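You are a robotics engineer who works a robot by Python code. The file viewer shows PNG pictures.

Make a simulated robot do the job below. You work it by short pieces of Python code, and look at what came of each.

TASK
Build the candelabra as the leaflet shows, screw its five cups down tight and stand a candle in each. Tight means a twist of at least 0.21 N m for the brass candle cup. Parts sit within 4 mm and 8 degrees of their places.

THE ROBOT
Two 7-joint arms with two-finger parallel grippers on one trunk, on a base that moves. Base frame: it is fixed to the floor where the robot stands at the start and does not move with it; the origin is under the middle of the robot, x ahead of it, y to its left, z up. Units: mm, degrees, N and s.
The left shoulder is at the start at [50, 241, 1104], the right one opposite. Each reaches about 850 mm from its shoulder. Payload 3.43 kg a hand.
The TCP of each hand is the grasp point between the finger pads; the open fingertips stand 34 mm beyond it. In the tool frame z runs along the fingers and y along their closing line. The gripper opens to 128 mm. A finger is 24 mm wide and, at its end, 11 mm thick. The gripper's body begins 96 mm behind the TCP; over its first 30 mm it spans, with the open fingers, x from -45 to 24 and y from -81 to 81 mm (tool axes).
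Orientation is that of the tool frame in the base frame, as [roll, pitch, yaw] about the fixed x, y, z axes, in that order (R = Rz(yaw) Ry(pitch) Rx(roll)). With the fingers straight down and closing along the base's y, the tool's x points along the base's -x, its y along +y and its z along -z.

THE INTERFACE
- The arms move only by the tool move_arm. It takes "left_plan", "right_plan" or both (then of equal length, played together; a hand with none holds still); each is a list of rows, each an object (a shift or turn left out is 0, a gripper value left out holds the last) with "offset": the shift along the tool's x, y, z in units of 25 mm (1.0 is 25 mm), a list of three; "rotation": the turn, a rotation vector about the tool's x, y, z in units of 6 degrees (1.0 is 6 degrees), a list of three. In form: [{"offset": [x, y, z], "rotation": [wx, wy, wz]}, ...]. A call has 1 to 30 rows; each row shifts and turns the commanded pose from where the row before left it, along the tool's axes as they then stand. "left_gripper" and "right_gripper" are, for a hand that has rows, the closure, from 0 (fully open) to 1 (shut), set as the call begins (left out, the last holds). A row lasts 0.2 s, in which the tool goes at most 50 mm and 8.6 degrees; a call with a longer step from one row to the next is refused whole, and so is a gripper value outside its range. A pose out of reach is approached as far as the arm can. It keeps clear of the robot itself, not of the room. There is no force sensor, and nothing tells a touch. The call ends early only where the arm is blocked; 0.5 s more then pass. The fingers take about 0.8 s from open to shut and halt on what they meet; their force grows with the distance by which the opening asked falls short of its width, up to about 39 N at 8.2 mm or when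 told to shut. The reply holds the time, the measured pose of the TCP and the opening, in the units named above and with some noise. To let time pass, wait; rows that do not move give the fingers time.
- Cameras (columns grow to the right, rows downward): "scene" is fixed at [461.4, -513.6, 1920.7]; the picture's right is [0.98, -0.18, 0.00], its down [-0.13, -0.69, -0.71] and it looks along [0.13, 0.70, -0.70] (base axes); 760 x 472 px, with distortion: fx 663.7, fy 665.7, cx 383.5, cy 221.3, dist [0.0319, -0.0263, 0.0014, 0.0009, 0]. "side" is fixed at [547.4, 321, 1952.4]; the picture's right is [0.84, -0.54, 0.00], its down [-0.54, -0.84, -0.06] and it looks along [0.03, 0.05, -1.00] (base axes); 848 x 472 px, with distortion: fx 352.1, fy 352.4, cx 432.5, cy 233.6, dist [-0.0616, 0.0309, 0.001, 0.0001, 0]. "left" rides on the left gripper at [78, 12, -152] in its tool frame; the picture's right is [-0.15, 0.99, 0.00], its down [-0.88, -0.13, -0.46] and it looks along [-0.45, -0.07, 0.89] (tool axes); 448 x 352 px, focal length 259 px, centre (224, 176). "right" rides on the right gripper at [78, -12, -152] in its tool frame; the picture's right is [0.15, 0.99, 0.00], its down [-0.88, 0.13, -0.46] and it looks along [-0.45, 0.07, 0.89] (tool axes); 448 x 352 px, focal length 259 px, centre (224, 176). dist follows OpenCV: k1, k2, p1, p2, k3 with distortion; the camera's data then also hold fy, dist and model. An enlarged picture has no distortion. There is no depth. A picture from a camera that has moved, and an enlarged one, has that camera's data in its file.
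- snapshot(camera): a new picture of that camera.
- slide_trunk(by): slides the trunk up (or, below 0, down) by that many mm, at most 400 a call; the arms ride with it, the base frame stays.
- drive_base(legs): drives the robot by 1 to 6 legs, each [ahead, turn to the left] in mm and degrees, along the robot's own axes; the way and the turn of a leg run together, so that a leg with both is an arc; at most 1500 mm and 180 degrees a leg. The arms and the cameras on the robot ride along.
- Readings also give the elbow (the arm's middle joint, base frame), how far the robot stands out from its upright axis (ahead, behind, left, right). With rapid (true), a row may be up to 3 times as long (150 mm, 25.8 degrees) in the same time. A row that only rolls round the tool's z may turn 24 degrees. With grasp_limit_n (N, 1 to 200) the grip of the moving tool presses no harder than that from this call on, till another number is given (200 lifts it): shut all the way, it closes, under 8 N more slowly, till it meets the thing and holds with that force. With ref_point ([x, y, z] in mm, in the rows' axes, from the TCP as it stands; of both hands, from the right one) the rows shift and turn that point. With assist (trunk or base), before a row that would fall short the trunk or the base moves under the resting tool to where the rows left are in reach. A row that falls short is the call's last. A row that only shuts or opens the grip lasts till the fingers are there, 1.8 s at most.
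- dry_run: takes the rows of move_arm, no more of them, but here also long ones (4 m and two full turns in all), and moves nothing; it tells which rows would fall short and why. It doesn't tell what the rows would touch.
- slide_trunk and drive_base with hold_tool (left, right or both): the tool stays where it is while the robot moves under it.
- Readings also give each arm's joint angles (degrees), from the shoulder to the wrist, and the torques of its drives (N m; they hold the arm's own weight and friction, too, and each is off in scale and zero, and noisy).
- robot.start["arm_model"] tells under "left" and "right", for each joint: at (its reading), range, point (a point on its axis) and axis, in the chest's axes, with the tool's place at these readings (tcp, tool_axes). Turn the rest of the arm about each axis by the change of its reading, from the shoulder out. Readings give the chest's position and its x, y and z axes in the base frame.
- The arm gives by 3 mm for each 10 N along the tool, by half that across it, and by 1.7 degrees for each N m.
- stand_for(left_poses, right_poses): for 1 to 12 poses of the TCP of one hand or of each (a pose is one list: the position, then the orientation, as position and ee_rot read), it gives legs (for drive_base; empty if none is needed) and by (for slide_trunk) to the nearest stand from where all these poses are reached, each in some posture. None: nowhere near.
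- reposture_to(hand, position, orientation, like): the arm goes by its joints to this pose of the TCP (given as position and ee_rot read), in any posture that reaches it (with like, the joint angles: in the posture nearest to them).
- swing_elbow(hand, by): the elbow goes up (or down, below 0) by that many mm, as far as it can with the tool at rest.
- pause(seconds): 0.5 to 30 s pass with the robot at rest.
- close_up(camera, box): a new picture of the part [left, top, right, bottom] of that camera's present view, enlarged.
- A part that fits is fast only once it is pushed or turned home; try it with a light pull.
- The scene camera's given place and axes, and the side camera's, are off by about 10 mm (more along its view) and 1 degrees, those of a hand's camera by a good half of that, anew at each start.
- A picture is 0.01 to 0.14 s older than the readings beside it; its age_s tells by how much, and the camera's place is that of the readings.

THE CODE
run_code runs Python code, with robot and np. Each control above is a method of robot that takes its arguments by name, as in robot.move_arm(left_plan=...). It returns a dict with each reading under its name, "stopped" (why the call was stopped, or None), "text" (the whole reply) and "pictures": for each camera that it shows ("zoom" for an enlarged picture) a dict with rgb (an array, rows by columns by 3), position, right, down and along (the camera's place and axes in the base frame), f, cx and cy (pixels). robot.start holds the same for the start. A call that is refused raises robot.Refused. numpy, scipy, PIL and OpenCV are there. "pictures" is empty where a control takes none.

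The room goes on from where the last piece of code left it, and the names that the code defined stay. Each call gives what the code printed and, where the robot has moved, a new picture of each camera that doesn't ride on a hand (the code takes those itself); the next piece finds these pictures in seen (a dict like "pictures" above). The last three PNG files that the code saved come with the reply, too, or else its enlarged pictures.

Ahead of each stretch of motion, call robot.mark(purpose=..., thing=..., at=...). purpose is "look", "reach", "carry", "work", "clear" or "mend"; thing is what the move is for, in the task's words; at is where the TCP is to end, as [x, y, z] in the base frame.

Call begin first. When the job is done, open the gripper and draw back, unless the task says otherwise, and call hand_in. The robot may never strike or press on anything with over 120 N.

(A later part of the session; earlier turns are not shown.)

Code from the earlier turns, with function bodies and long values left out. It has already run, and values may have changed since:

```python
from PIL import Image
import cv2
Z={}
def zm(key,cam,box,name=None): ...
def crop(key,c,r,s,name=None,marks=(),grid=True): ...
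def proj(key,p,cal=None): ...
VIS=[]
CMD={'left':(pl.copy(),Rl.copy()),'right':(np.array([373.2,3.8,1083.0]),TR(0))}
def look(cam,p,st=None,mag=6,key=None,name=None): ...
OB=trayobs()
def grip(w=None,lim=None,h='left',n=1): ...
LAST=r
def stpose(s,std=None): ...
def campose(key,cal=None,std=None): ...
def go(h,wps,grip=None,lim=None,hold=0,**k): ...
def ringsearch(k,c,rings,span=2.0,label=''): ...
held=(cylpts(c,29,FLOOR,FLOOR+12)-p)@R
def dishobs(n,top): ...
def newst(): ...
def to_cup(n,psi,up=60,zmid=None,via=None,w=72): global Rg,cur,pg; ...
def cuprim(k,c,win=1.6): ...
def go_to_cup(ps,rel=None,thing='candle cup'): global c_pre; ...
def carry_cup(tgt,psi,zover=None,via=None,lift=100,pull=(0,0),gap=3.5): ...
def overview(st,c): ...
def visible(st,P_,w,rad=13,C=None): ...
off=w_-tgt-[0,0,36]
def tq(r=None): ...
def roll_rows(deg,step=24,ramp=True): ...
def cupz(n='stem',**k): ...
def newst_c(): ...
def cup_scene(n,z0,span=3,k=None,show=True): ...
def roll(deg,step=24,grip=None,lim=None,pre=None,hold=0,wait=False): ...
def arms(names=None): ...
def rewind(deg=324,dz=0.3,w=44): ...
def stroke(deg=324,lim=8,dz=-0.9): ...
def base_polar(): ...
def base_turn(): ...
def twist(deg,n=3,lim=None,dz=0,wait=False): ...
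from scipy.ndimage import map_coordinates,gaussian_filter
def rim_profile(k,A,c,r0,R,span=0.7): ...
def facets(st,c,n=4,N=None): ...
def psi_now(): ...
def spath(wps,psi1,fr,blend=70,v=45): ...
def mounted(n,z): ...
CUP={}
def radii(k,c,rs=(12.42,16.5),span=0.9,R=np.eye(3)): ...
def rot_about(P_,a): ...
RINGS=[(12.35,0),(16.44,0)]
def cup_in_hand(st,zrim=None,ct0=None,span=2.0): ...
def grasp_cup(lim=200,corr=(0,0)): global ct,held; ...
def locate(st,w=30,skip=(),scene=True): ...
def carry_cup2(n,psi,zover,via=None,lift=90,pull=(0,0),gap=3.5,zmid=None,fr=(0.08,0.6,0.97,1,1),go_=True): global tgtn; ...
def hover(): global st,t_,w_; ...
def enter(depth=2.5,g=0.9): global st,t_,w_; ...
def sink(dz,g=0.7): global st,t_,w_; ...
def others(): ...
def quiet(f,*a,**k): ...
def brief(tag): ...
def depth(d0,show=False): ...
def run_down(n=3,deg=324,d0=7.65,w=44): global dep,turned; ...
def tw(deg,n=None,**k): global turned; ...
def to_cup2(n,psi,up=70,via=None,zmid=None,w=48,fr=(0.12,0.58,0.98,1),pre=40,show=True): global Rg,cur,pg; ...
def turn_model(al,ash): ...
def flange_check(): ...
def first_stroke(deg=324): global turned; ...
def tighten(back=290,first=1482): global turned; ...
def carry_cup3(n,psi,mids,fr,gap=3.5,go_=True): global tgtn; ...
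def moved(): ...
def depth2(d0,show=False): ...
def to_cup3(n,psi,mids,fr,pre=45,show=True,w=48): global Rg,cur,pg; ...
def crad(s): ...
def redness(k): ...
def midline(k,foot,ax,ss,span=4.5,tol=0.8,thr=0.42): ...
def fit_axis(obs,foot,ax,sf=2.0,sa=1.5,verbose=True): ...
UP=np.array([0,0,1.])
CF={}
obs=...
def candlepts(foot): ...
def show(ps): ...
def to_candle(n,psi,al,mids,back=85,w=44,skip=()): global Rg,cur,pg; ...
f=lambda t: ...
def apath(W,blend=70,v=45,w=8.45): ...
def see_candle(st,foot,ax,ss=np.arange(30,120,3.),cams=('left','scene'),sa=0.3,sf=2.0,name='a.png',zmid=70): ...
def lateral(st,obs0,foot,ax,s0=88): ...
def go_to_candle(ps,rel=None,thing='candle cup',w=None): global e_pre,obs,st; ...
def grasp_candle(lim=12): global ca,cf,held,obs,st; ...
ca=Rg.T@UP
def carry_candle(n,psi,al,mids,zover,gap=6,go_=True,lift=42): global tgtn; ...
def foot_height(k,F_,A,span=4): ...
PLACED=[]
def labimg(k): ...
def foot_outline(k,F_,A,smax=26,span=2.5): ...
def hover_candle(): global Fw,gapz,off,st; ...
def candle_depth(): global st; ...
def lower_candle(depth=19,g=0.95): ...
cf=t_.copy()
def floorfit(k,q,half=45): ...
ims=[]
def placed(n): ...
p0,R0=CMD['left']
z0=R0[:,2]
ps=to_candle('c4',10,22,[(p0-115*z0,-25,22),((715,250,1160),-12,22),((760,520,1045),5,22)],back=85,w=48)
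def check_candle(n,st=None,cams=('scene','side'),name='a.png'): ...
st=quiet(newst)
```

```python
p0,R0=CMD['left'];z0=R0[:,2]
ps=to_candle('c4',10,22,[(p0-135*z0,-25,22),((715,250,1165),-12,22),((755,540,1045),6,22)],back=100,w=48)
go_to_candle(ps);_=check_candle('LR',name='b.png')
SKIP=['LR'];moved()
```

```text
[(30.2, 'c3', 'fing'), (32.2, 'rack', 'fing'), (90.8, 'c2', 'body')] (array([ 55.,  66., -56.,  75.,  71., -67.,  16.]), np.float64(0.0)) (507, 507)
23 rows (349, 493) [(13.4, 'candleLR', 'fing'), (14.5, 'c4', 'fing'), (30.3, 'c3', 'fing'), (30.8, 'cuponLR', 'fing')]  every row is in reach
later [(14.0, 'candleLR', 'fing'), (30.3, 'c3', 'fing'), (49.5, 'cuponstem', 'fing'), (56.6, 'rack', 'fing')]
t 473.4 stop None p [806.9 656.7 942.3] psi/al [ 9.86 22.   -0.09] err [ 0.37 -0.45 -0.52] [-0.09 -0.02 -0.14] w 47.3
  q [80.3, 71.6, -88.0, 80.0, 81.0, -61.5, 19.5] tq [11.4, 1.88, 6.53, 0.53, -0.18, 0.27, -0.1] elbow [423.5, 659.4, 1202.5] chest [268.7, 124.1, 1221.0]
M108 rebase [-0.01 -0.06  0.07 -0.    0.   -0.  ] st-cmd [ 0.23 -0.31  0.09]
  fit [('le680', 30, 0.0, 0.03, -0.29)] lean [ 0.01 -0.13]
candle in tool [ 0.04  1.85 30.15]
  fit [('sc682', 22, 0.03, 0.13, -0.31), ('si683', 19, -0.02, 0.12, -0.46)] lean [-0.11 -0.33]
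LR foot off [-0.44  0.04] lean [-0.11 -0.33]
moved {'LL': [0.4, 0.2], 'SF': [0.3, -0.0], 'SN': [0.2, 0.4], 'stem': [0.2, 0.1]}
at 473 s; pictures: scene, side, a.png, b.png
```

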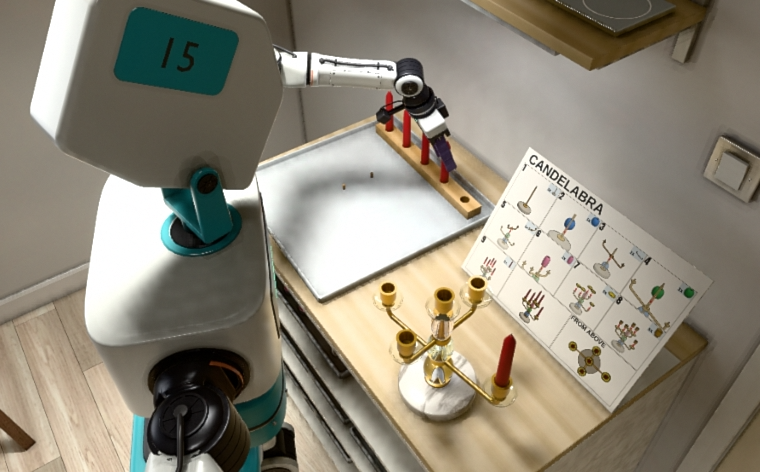

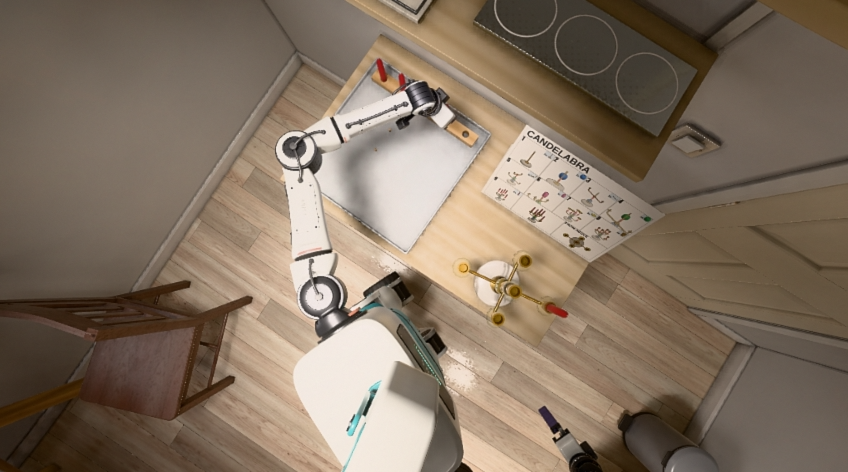

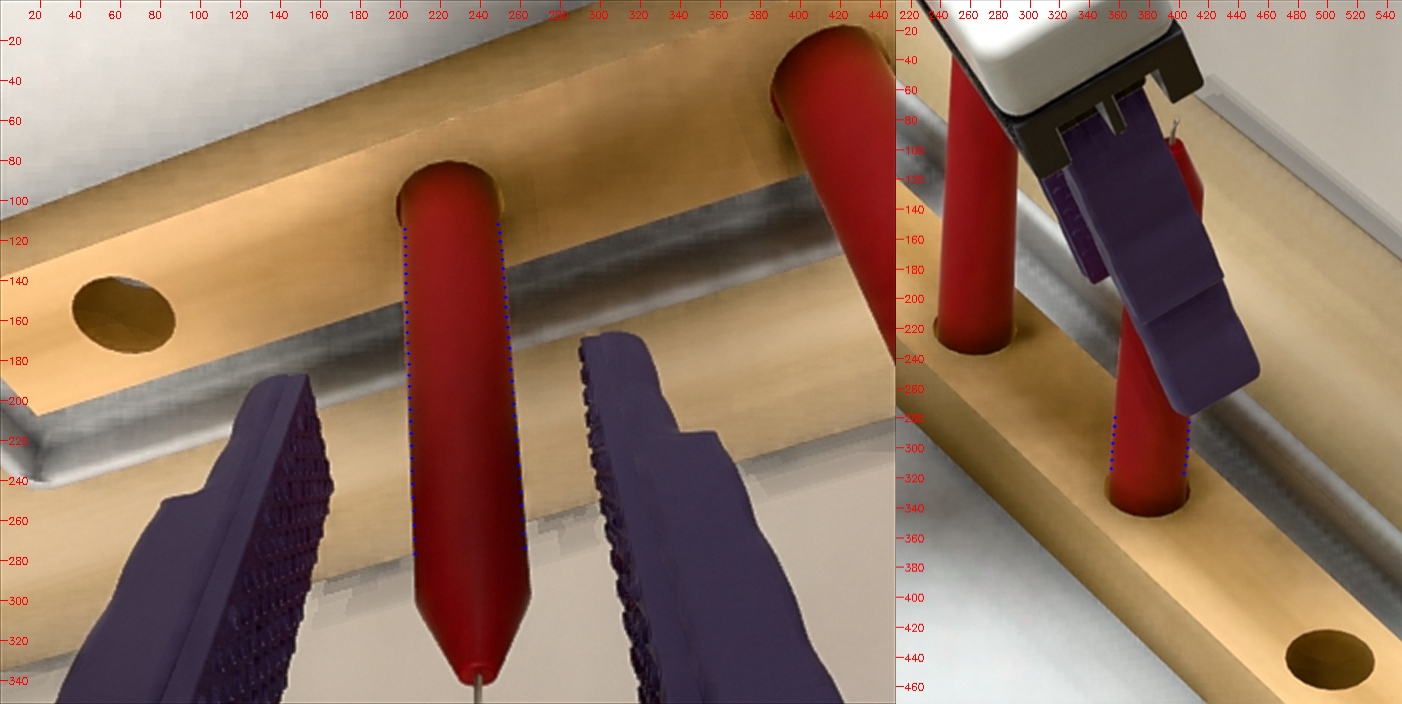

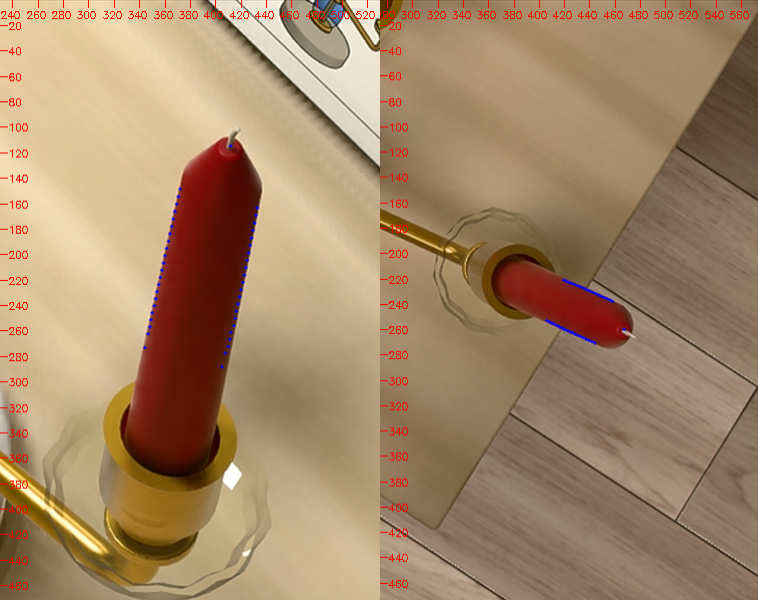

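```python
def grasp_candle(lim=12):
    global cf,ca,held,st,obs
    p0,R0=CMD['left'];q=p0+R0@[0.7*e_pre[0],0.75*e_pre[1],e_pre[2]]
    go('left',[(q,R0,14)])
    st=quiet(newst);obs=see_candle(st,CF[cur],UP,cams=('left',));e=lateral(st,obs[0],CF[cur],UP);print('before closing',e)
    if abs(e[1])>0.8:
        p0,R0=CMD['left'];go('left',[(p0+R0@[0,0.8*e[1],0],R0)])
    grip(lim=lim)
    st=quiet(newst);p,R=stpose(st);obs=see_candle(st,CF[cur],UP,ss=np.arange(30,56,2.))
    ca=R.T@UP;cf=R.T@(CF[cur]+[0,0,1.0]-p);cf[1]=-0.1;print('foot in tool',cf,'w',LAST['left_width'])
    held=(OB.pop(cur)-p)@R
grasp_candle()
mids=[((760,400,1130),-10,22)]
carry_candle('SF',-25,22,mids,1178,go_=False)
```

```text
t 474.5 stop None p [817.8 659.8 914.8] psi/al [ 9.86 22.   -0.09] err [ 0.42 -0.62 -0.11] [-0.09 -0.02 -0.13] w 47.3
  q [77.8, 69.0, -88.0, 75.5, 81.5, -58.7, 17.7] tq [11.3, 1.33, 6.04, 0.0, -0.2, 0.42, -0.02] elbow [433.2, 651.9, 1186.1] chest [269.1, 125.1, 1213.7]
  fit [('le688', 30, 0.0, 0.05, -0.31)] lean [ 0.01 -0.2 ]
before closing [ 0.25 -1.13 -0.22]
t 475.0 stop None p [816.8 660.4 914.1] psi/al [ 9.96 22.   -0.09] err [-0.77  0.86 -0.83] [-0.09 -0.03 -0.04] w 47.3
  q [77.7, 69.0, -88.0, 75.6, 81.3, -58.6, 17.9] tq [10.77, 1.42, 6.06, 0.51, -0.2, 0.4, -0.06] elbow [435.1, 650.8, 1185.2] chest [269.2, 125.2, 1213.7]
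t 477.6 stop None p [818.3 659.7 914. ] psi/al [10. 22. -0.] err [ 0.73  0.16 -0.93] [ 0.   -0.01  0.  ] w 19.0
  q [77.7, 69.0, -87.9, 75.6, 81.3, -58.7, 17.9] tq [11.31, 1.69, 6.11, 0.36, -0.11, 0.35, -0.12] elbow [435.1, 650.8, 1185.2] chest [269.2, 125.2, 1213.7]
foot in tool [33.12 -0.1  80.23] w 19.0
22 rows (385, 505) [(35.5, 'rack', 'fing'), (36.6, 'c3', 'body'), (55.0, 'cuponstem', 'fing'), (56.8, 'cuponSF', 'fing')] [(21.0, 'cuponSF'), (43.8, 'dishC'), (44.5, 'short'), (47.7, 'rack')] every row is in reach (array([104.,  27., -79., 104.,  89., -90.,  52.]), np.float64(0.0))
[([818.0, 660.0, 923.0], 10.0, 22.0, 505), ([818.0, 660.0, 937.0], 10.0, 22.0, 504), ([818.0, 660.0, 952.0], 10.0, 22.0, 502), ([817.0, 657.0, 979.0], 10.0, 22.0, 499), ([811.0, 628.0, 1004.0], 8.0, 22.0, 479), ([802.0, 591.0, 1025.0], 5.0, 22.0, 456), ([794.0, 554.0, 1045.0], 2.0, 22.0, 435), ([786.0, 516.0, 1066.0], -1.0, 22.0, 418), ([778.0, 479.0, 1086.0], -4.0, 22.0, 404), ([769.0, 442.0, 1107.0], -7.0, 22.0, 393), ([763.0, 405.0, 1124.0], -10.0, 22.0, 387), ([758.0, 373.0, 1135.0], -12.0, 22.0, 385), ([755.0, 340.0, 1143.0], -14.0, 22.0, 385), ([753.0, 307.0, 1150.0], -16.0, 22.0, 388), ([750.0, 274.0, 1157.0], -18.0, 22.0, 393), ([747.0, 242.0, 1164.0], -21.0, 22.0, 400), ([745.0, 209.0, 1171.0], -23.0, 22.0, 410), ([742.0, 179.0, 1176.0], -25.0, 22.0, 420), ([742.0, 175.0, 1160.0], -25.0, 22.0, 415), ([742.0, 175.0, 1151.0], -25.0, 22.0, 411), ([742.0, 175.0, 1144.0], -25.0, 22.0, 409), ([742.0, 175.0, 1144.0], -25.0, 22.0, 409)]
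at 478 s; pictures: scene, side, a.png
```

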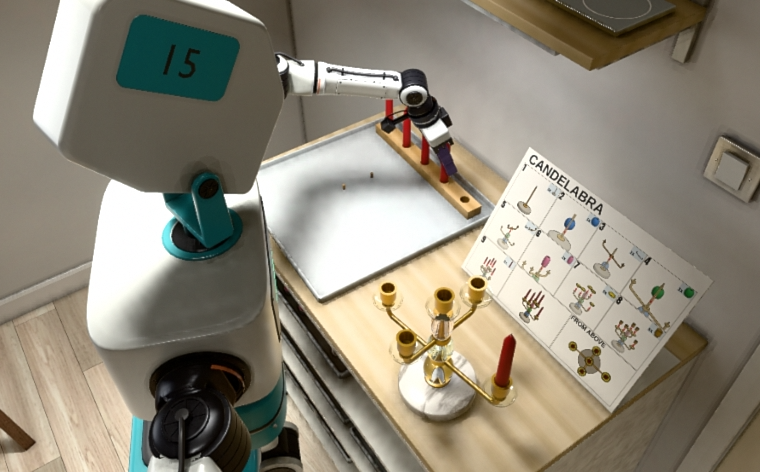

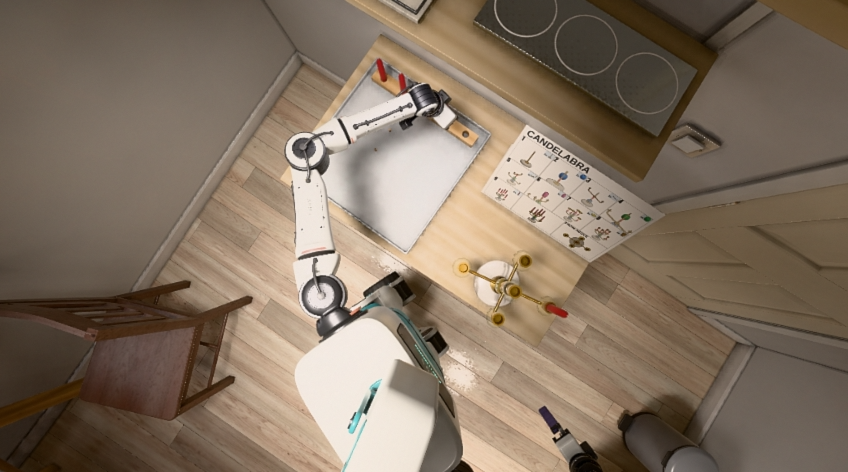

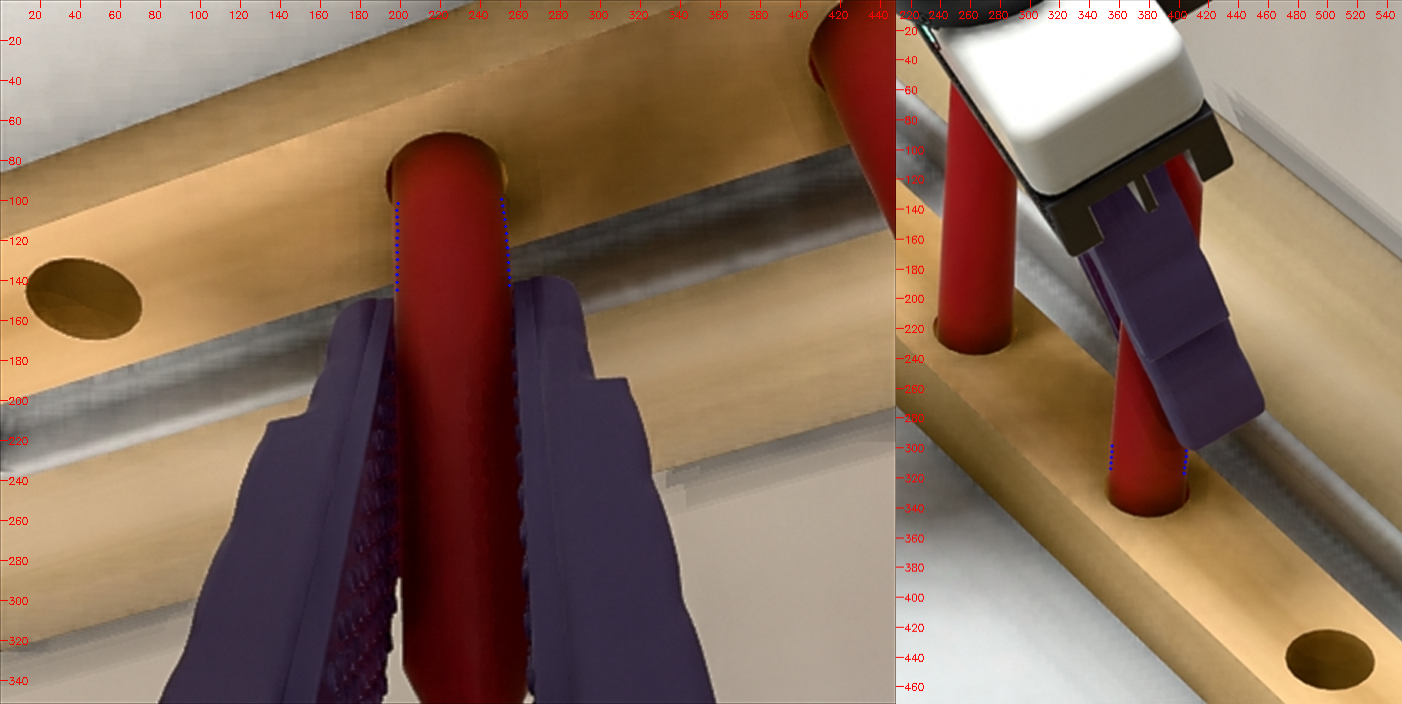

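```python
carry_candle('SF',-25,22,mids,1178)
t_=hover_candle()
```

```text
22 rows (385, 505) [(35.5, 'rack', 'fing'), (36.6, 'c3', 'body'), (55.0, 'cuponstem', 'fing'), (56.8, 'cuponSF', 'fing')] [(21.0, 'cuponSF'), (43.8, 'dishC'), (44.5, 'short'), (47.7, 'rack')] every row is in reach (array([104.,  27., -79., 104.,  89., -90.,  52.]), np.float64(0.0))
t 482.2 stop None p [ 743.   176.3 1143.8] psi/al [-24.94  22.    -0.09] err [1.02 1.54 0.16] [-0.08  0.04  0.06] w 19.3
  q [103.9, 26.5, -79.1, 103.4, 89.0, -90.0, 51.9] tq [13.02, 0.09, 6.46, -1.31, -0.35, 0.26, -0.09] elbow [588.3, 498.3, 1287.4] chest [268.0, 126.1, 1216.6]
   le694 score 0.94 shift -0.20 0.45 dr -0.1
   sc693 score 0.75 shift 0.60 -0.05 dr -0.2
fix [-0.73  0.23 -0.24  0.01  0.04  0.04] res [[0.08, -0.01], [-0.11, 0.21], [-0.04, -0.04], [0.12, -0.08]]
scene sees cup at [ 0.25 -0.05] foot in tool [32.69  0.01 80.25] 
off [-0.17  0.66] gap 6.57 axis lean [0.12 0.05]
at 482 s; pictures: scene, side, b.png, a.png
```

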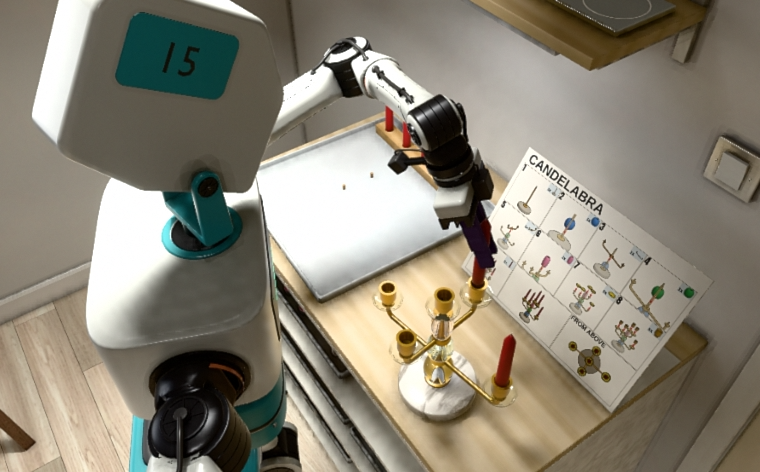

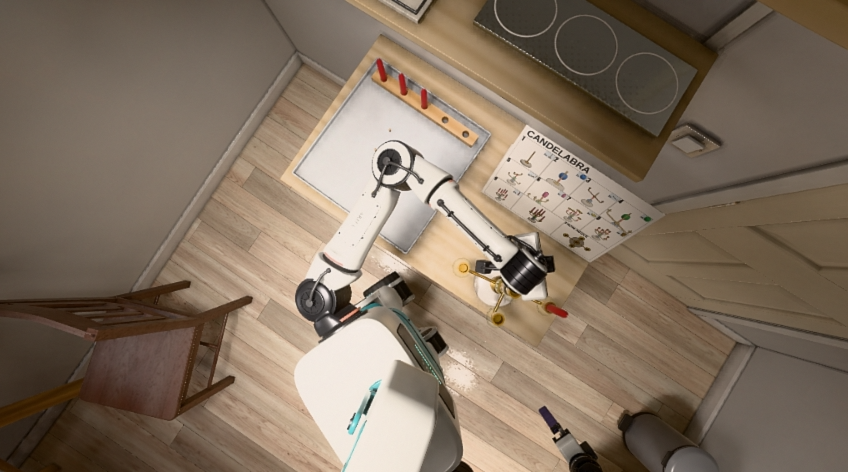

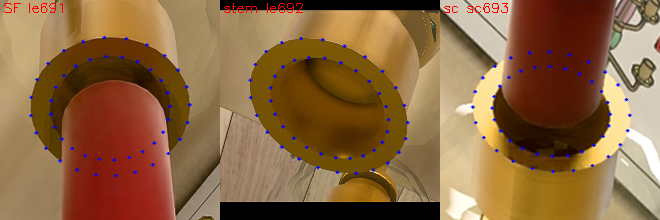

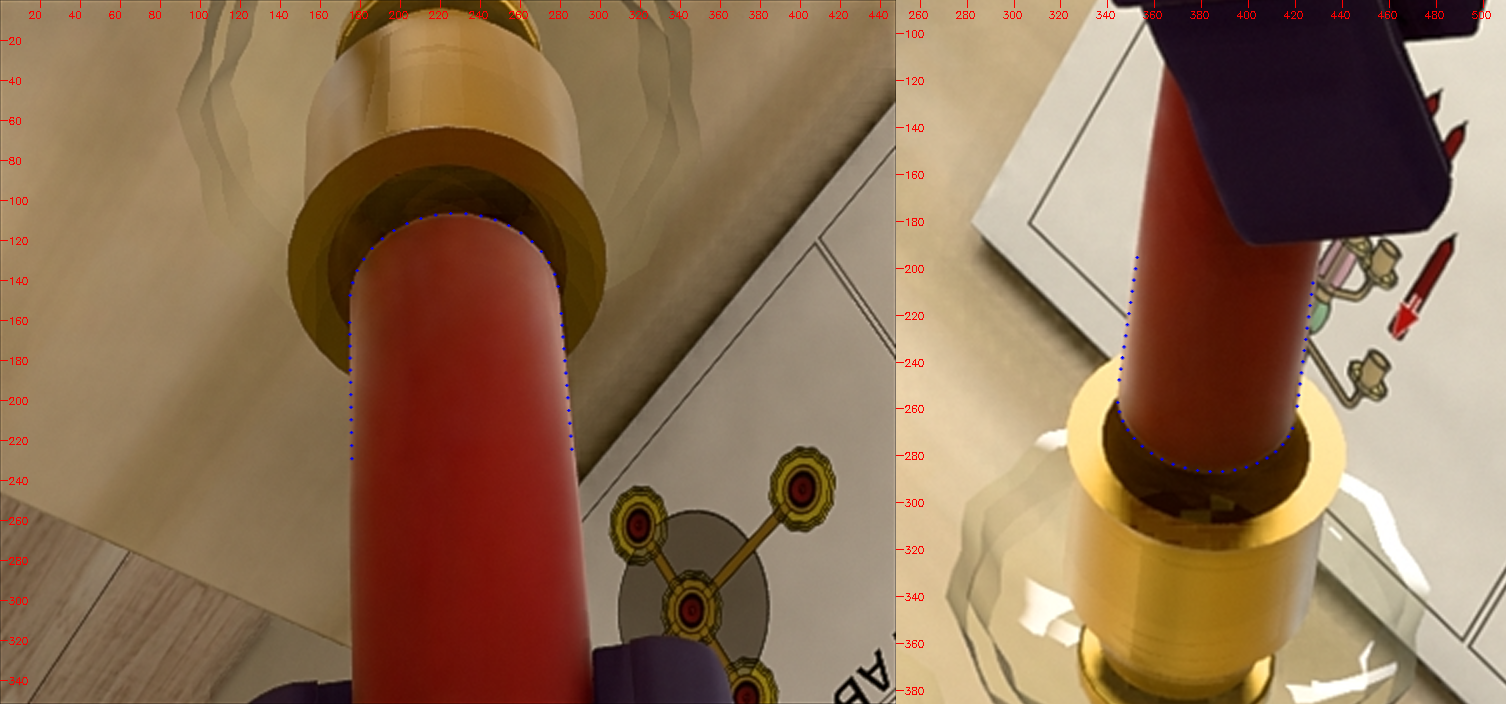

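```python
def lower_candle(depth=22.5,g=0.9):
    p0,R0=CMD['left'];d=-g*off
    go('left',[(p0+[*d,-max(1,gapz-3)],R0,5),(p0+[*d,-gapz-16],R0,8),(p0+[*d,-gapz-depth],R0,4)],hold=1,blend=1.5)
cf=t_.copy();print(tq())
lower_candle();candle_depth()
```

```text
[13.02  0.09  6.46 -1.31 -0.35  0.26 -0.09]
t 483.4 stop None p [ 741.7  175.2 1118.2] psi/al [-24.94  22.1   -0.09] err [-0.49  0.94  3.55] [-0.12 -0.05  0.05] w 19.3
  q [101.2, 27.0, -80.6, 105.7, 85.9, -87.8, 53.3] tq [11.2, -0.45, 4.69, -0.62, -0.05, 0.08, -0.07] elbow [590.5, 495.7, 1272.6] chest [269.1, 126.2, 1215.4]
depth by reading 19.7, by the rim in the hand camera 20.4, lateral 0.76 tq [11.2  -0.45  4.69 -0.62 -0.05  0.08 -0.07]
at 483 s; pictures: scene, side, a.png
```

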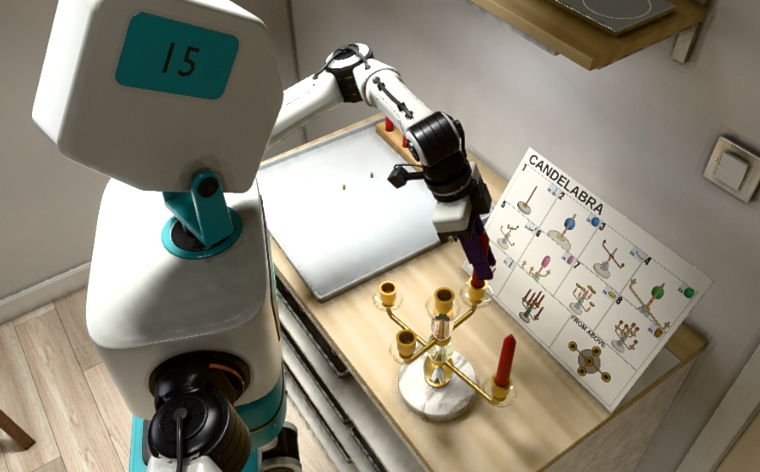

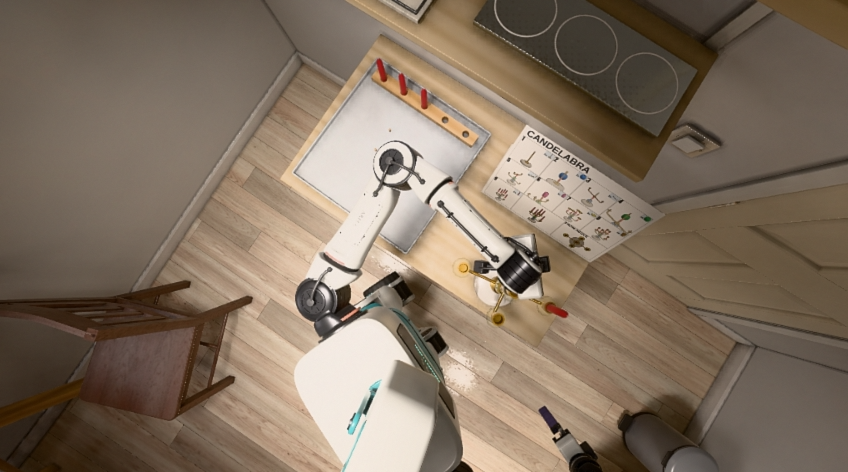

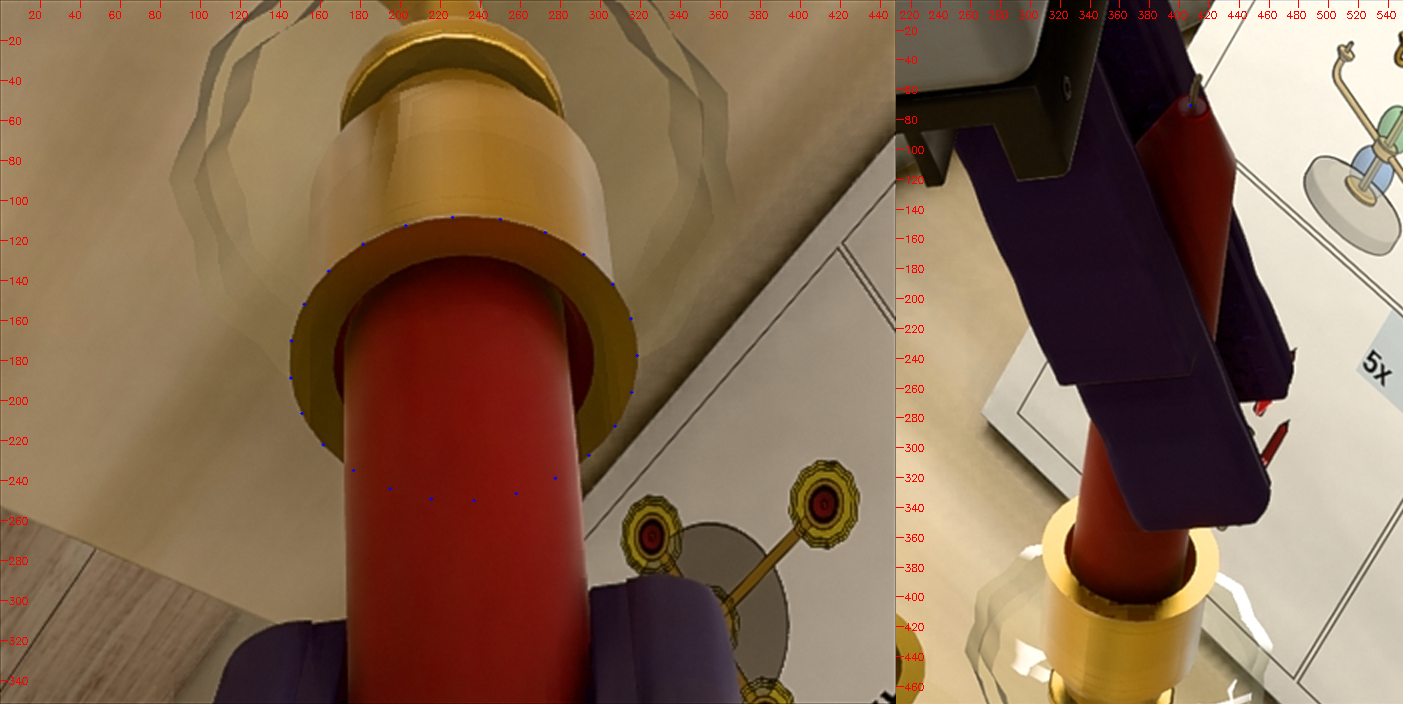

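```python
placed('SF')
p0,R0=CMD['left'];hd=lambda psi:np.array([np.cos(np.radians(psi)),np.sin(np.radians(psi)),0])
b=p0-85*hd(-25)+[0,0,35]
robot.mark(purpose='clear',thing='candle',at=b.tolist());grip(48)
st=quiet(newst);_=check_candle('SF',st,('left','scene'))
ps=to_candle('c3',20,22,[(b,-25,22),((690,420,1110),-5,22),((715,630,1040),15,22)],back=100,w=48);show(ps)
```

```text
t 484.2 stop None p [ 741.3  174.9 1115.3] psi/al [-24.94  22.1   -0.09] err [-0.89  0.64  0.65] [-0.12 -0.05  0.05] w 48.2
  q [100.9, 27.1, -80.8, 106.0, 85.6, -87.6, 53.5] tq [12.87, -0.57, 6.5, -0.99, -0.32, 0.17, -0.12] elbow [590.4, 499.1, 1272.0] chest [269.5, 126.2, 1215.2]
  fit [('le697', 30, -0.02, 0.07, -0.33), ('sc698', 5, -0.0, 0.05, -0.68)] lean [ 0.01 -0.06]
SF foot off [-0.2  -0.53] lean [ 0.01 -0.06]
[(30.7, 'c2', 'fing'), (35.6, 'rack', 'fing'), (97.7, 'c1', 'body')] (array([ 51.,  71., -52.,  71.,  72., -66.,  16.]), np.float64(0.0)) (521, 521)
20 rows (309, 507) [(13.7, 'candleSF', 'fing'), (14.5, 'c3', 'fing'), (20.4, 'cuponstem', 'fing'), (29.7, 'cuponSF', 'fing')]  every row is in reach
later [(31.1, 'c2', 'fing'), (35.1, 'cuponstem', 'fing'), (37.1, 'candleSF', 'fing'), (48.5, 'dishC', 'fing')]
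[([735.0, 178.0, 1118.0], -25.0, 22.0, 392), ([716.0, 186.0, 1126.0], -25.0, 22.0, 376), ([687.0, 203.0, 1139.0], -25.0, 22.0, 350), ([670.0, 241.0, 1143.0], -22.0, 22.0, 324), ([674.0, 284.0, 1136.0], -18.0, 22.0, 314), ([679.0, 327.0, 1128.0], -14.0, 22.0, 309), ([684.0, 370.0, 1119.0], -10.0, 22.0, 309), ([689.0, 413.0, 1109.0], -6.0, 22.0, 313), ([694.0, 455.0, 1098.0], -2.0, 22.0, 321), ([699.0, 497.0, 1084.0], 2.0, 22.0, 334), ([704.0, 539.0, 1070.0], 6.0, 22.0, 350), ([709.0, 580.0, 1057.0], 10.0, 22.0, 370), ([716.0, 621.0, 1043.0], 14.0, 22.0, 395), ([728.0, 662.0, 1029.0], 17.0, 22.0, 426), ([742.0, 696.0, 1016.0], 19.0, 22.0, 457), ([752.0, 715.0, 1002.0], 20.0, 22.0, 476), ([760.0, 724.0, 986.0], 20.0, 22.0, 487), ([767.0, 727.0, 968.0], 20.0, 22.0, 495), ([774.0, 730.0, 951.0], 20.0, 22.0, 503), ([777.0, 731.0, 943.0], 20.0, 22.0, 507)]
at 484 s; pictures: scene, side, a.png
```

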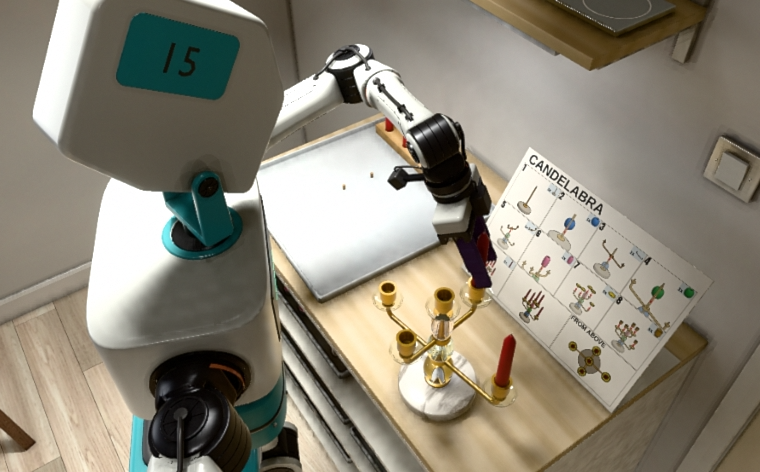

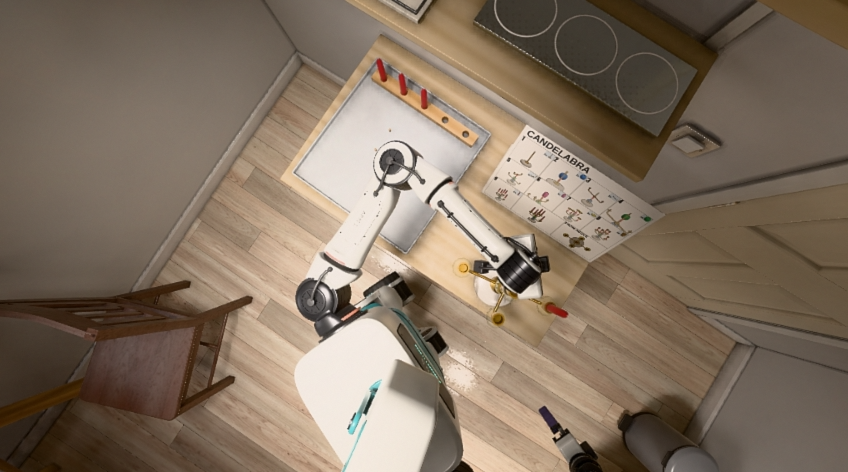

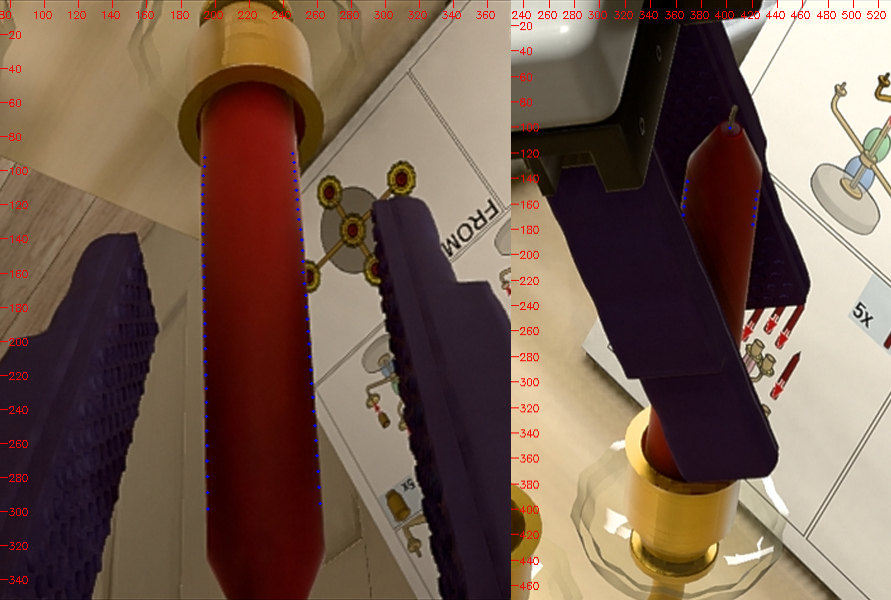

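```python
go_to_candle(ps);_=check_candle('SF',name='b.png')
SKIP=['LR','SF'];moved()
```

```text
t 488.7 stop None p [776.8 729.6 940.3] psi/al [20.19 22.   -0.28] err [-0.03 -1.18 -2.52] [-0.26 -0.1   0.19] w 48.2
  q [79.1, 76.6, -86.7, 75.3, 82.2, -61.3, 20.0] tq [9.54, 2.38, 6.11, 0.39, -0.24, 0.34, -0.09] elbow [399.0, 667.1, 1201.9] chest [269.0, 125.4, 1216.8]
M114 rebase [ 0.   -0.1  -0.08 -0.01  0.01  0.01] st-cmd [-0.11 -0.79 -1.42]
  fit [('le699', 30, 0.0, 0.04, -0.34)] lean [ 0.05 -0.25]
candle in tool [-0.91  0.73 28.74]
  fit [('sc701', 26, 0.03, 0.11, -0.46), ('si702', 17, -0.03, 0.16, -0.5)] lean [ 0.08 -0.46]
SF foot off [-0.64  0.01] lean [ 0.08 -0.46]
moved {'LL': [0.4, 0.2], 'SN': [0.2, 0.4], 'stem': [0.2, 0.1]}
at 489 s; pictures: scene, side, a.png, b.png
```

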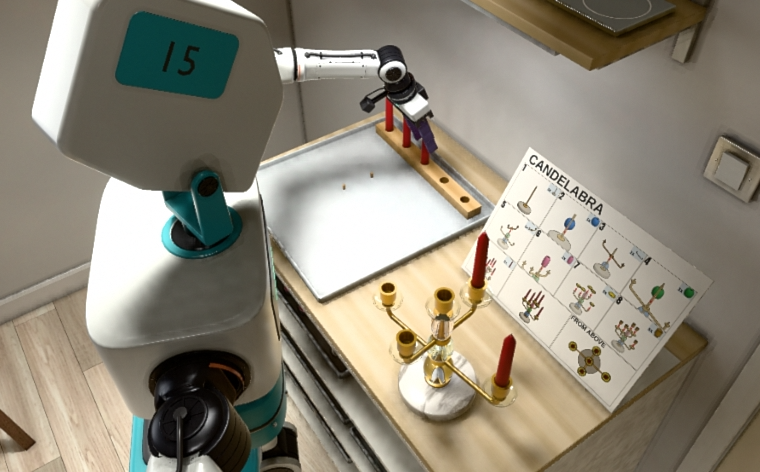

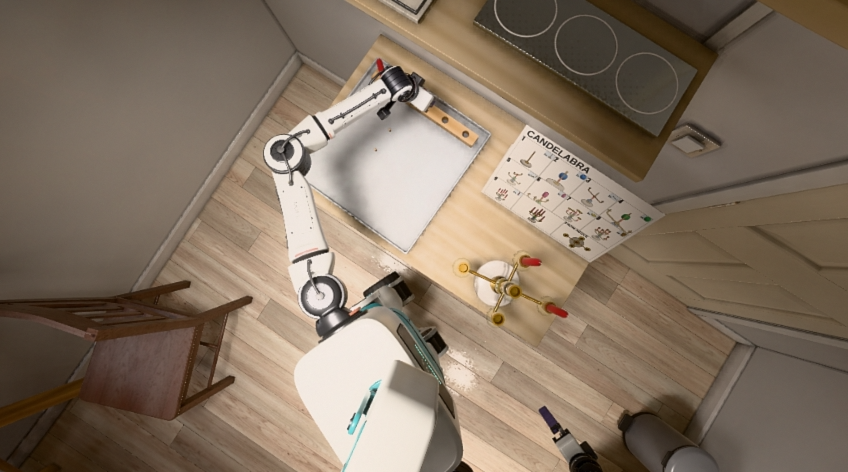

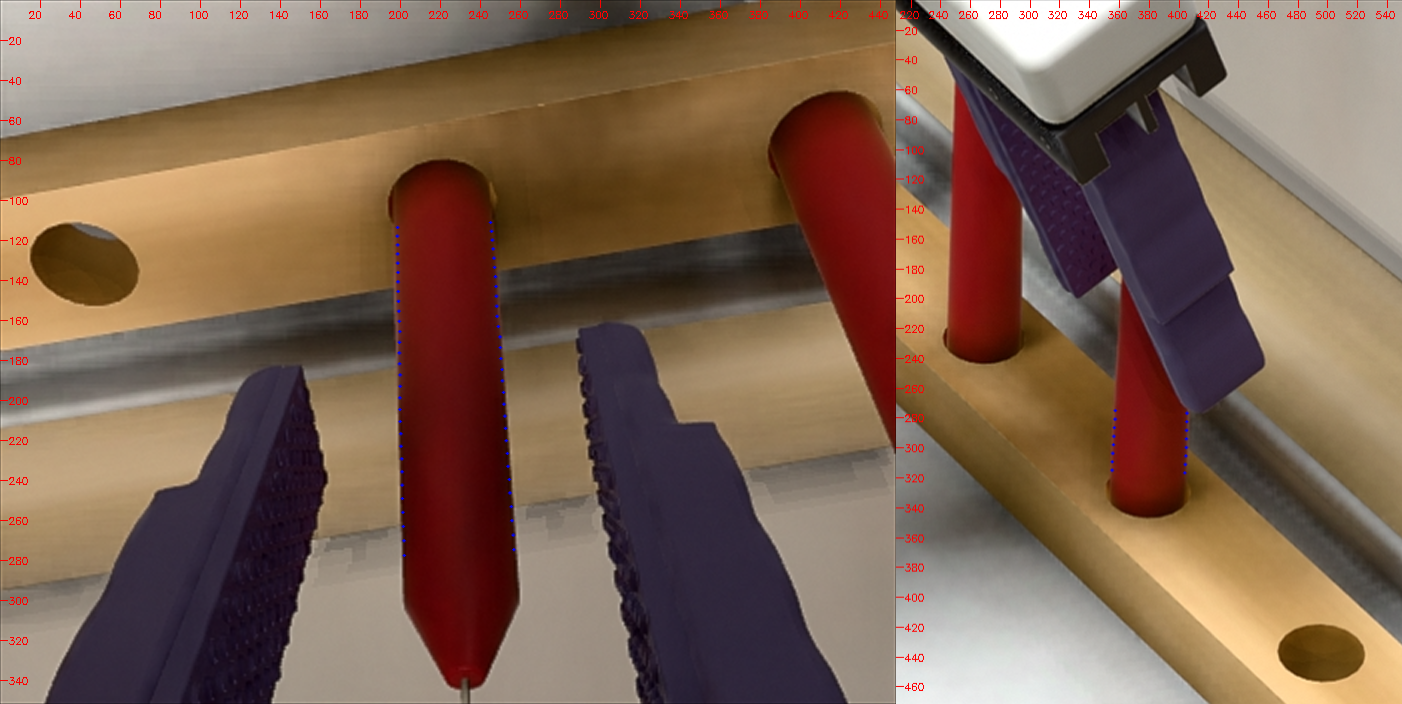

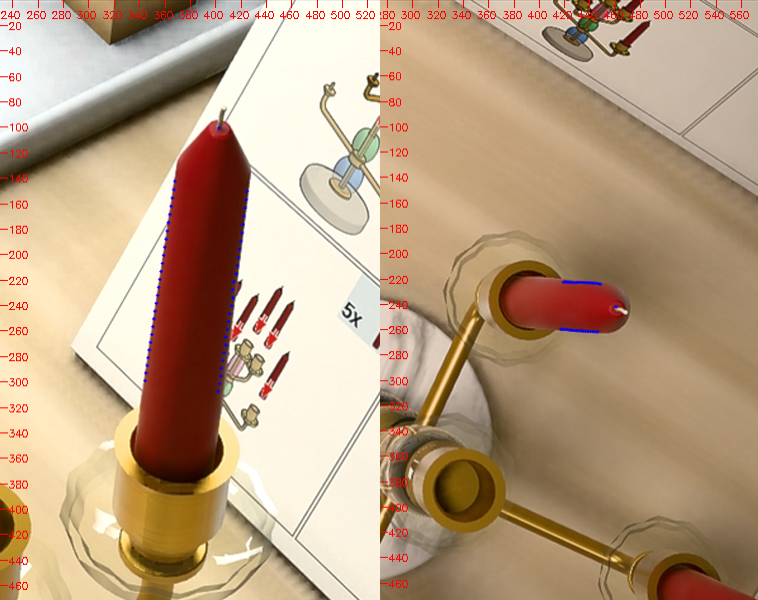

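```python
e_pre=np.array([-0.3,0.2,29.5])
grasp_candle()
mids=[((680,480,1090),-10,22),((600,270,1160),-35,22)]
carry_candle('SN',-45,22,mids,1178,go_=False)
```

```text
t 489.9 stop None p [785.3 735.3 913.4] psi/al [20.19 22.   -0.28] err [-2.05  0.63 -2.06] [-0.25 -0.1   0.18] w 48.2
  q [76.1, 73.6, -87.2, 70.4, 83.2, -57.6, 18.2] tq [9.75, 2.71, 5.88, 0.33, -0.13, 0.42, -0.12] elbow [409.9, 661.9, 1190.4] chest [269.0, 125.4, 1216.8]
  fit [('le706', 30, 0.0, 0.05, -0.24)] lean [ 0.04 -0.18]
before closing [-0.98 -0.74 -0.22]
t 492.5 stop None p [785.2 735.5 913.4] psi/al [20.19 22.   -0.28] err [-2.12  0.79 -1.85] [-0.23 -0.1   0.17] w 19.5
  q [76.1, 73.6, -87.2, 70.4, 83.2, -57.6, 18.2] tq [10.28, 2.39, 5.95, 0.11, -0.09, 0.36, -0.09] elbow [409.9, 661.9, 1190.4] chest [269.0, 125.4, 1216.8]
foot in tool [31.58 -0.1  80.41] w 19.5
25 rows (270, 521) [(37.7, 'rack', 'fing'), (41.8, 'c2', 'body'), (48.8, 'cuponstem', 'fing'), (56.4, 'cuponSN', 'fing')] [(21.8, 'cuponSN'), (40.5, 'dishC'), (43.0, 'cuponstem'), (45.3, 'short')] every row is in reach (array([113.,  17., -80., 119.,  98., -82.,  59.]), np.float64(0.0))
[([787.0, 735.0, 924.0], 20.0, 22.0, 521), ([787.0, 735.0, 938.0], 20.0, 22.0, 519), ([787.0, 735.0, 954.0], 20.0, 22.0, 518), ([785.0, 730.0, 983.0], 20.0, 22.0, 512), ([771.0, 696.0, 1003.0], 16.0, 22.0, 481), ([755.0, 658.0, 1018.0], 11.0, 22.0, 448), ([739.0, 619.0, 1034.0], 6.0, 22.0, 416), ([722.0, 581.0, 1049.0], 2.0, 22.0, 386), ([706.0, 542.0, 1065.0], -3.0, 22.0, 359), ([690.0, 503.0, 1080.0], -7.0, 22.0, 334), ([674.0, 464.0, 1095.0], -12.0, 22.0, 312), ([659.0, 424.0, 1109.0], -17.0, 22.0, 294), ([644.0, 384.0, 1122.0], -21.0, 22.0, 281), ([628.0, 344.0, 1135.0], -26.0, 22.0, 273), ([614.0, 304.0, 1148.0], -31.0, 22.0, 270), ([605.0, 266.0,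 1158.0], -35.0, 22.0, 275), ([601.0, 232.0, 1163.0], -37.0, 22.0, 285), ([600.0, 197.0, 1167.0], -39.0, 22.0, 299), ([601.0, 163.0, 1171.0], -41.0, 22.0, 316), ([601.0, 128.0, 1174.0], -43.0, 22.0, 335), ([601.0, 96.0, 1177.0], -45.0, 22.0, 355), ([601.0, 90.0, 1160.0], -45.0, 22.0, 351), ([601.0, 90.0, 1150.0], -45.0, 22.0, 346), ([601.0, 90.0, 1143.0], -45.0, 22.0, 343), ([601.0, 90.0, 1143.0], -45.0, 22.0, 343)]
at 493 s; pictures: scene, side, a.png
```

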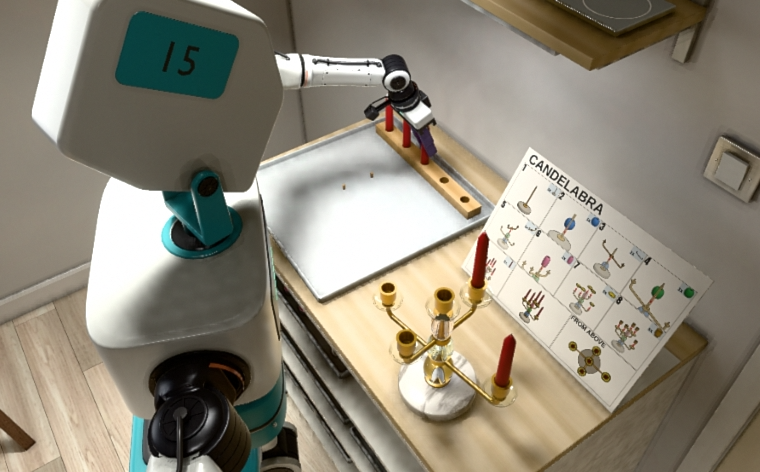

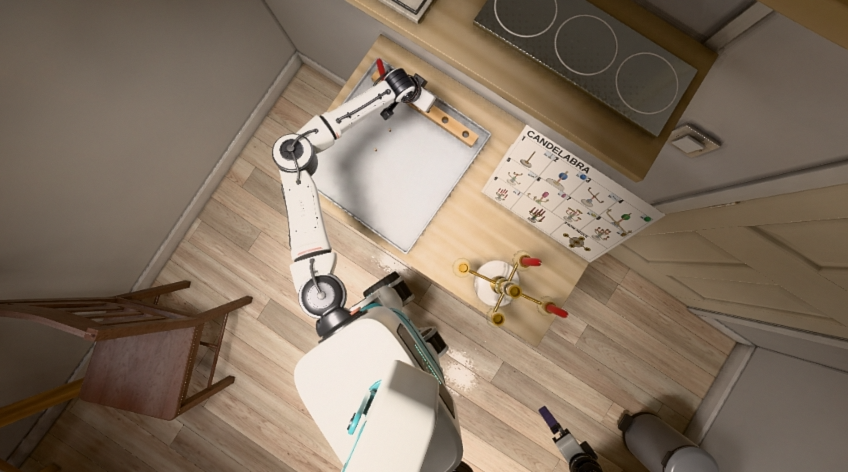

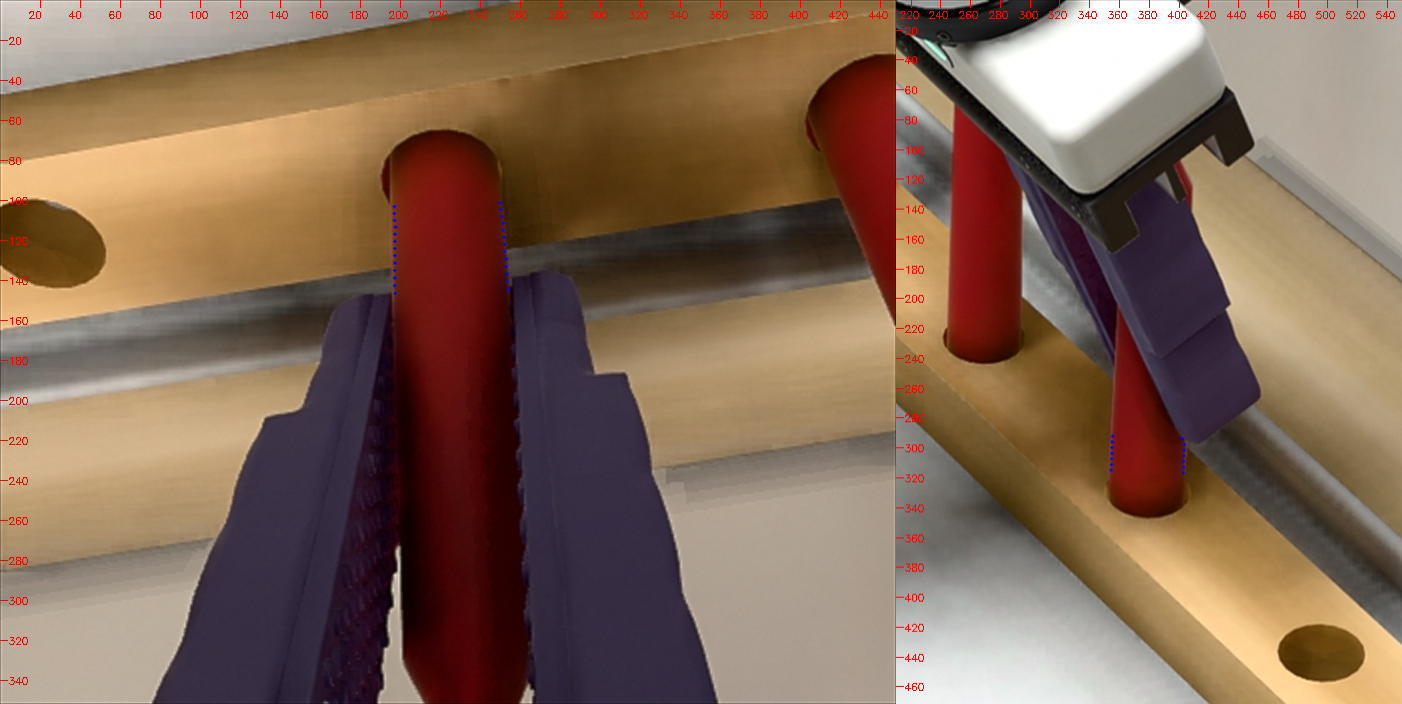

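```python
mids=[((690,480,1090),-10,22),((610,270,1160),-35,22)]
carry_candle('SN',-45,22,mids,1178)
t_=hover_candle()
```

```text
25 rows (279, 521) [(37.7, 'rack', 'fing'), (41.8, 'c2', 'body'), (48.8, 'cuponstem', 'fing'), (56.4, 'cuponSN', 'fing')] [(21.8, 'cuponSN'), (38.5, 'dishC'), (40.4, 'cuponstem'), (45.2, 'short')] every row is in reach (array([113.,  17., -80., 119.,  98., -82.,  59.]), np.float64(0.0))
t 497.7 stop None p [ 600.4   90.8 1142.8] psi/al [-44.8  21.8  -0. ] err [-0.72  0.97 -0.39] [0.14 0.14 0.2 ] w 19.5
  q [111.0, 17.0, -78.0, 118.7, 97.6, -84.2, 59.3] tq [10.45, 0.28, 5.41, -2.51, -0.45, 0.27, -0.14] elbow [591.8, 444.4, 1324.9] chest [269.9, 126.4, 1212.4]
   le712 score 0.92 shift 0.20 -0.55 dr -0.0
   sc711 score 0.75 shift -0.30 -0.15 dr -0.0
fix [-0.5   0.41 -0.43  0.01  0.01  0.01] res [[-0.0, -0.01], [0.09, -0.0], [-0.0, 0.0], [0.03, -0.03]]
scene sees cup at [0.1 0.4] foot in tool [32.05 -0.27 80.88] 
off [-1.57  1.11] gap 5.30 axis lean [-0.04 -0.28]
at 498 s; pictures: scene, side, b.png, a.png
```

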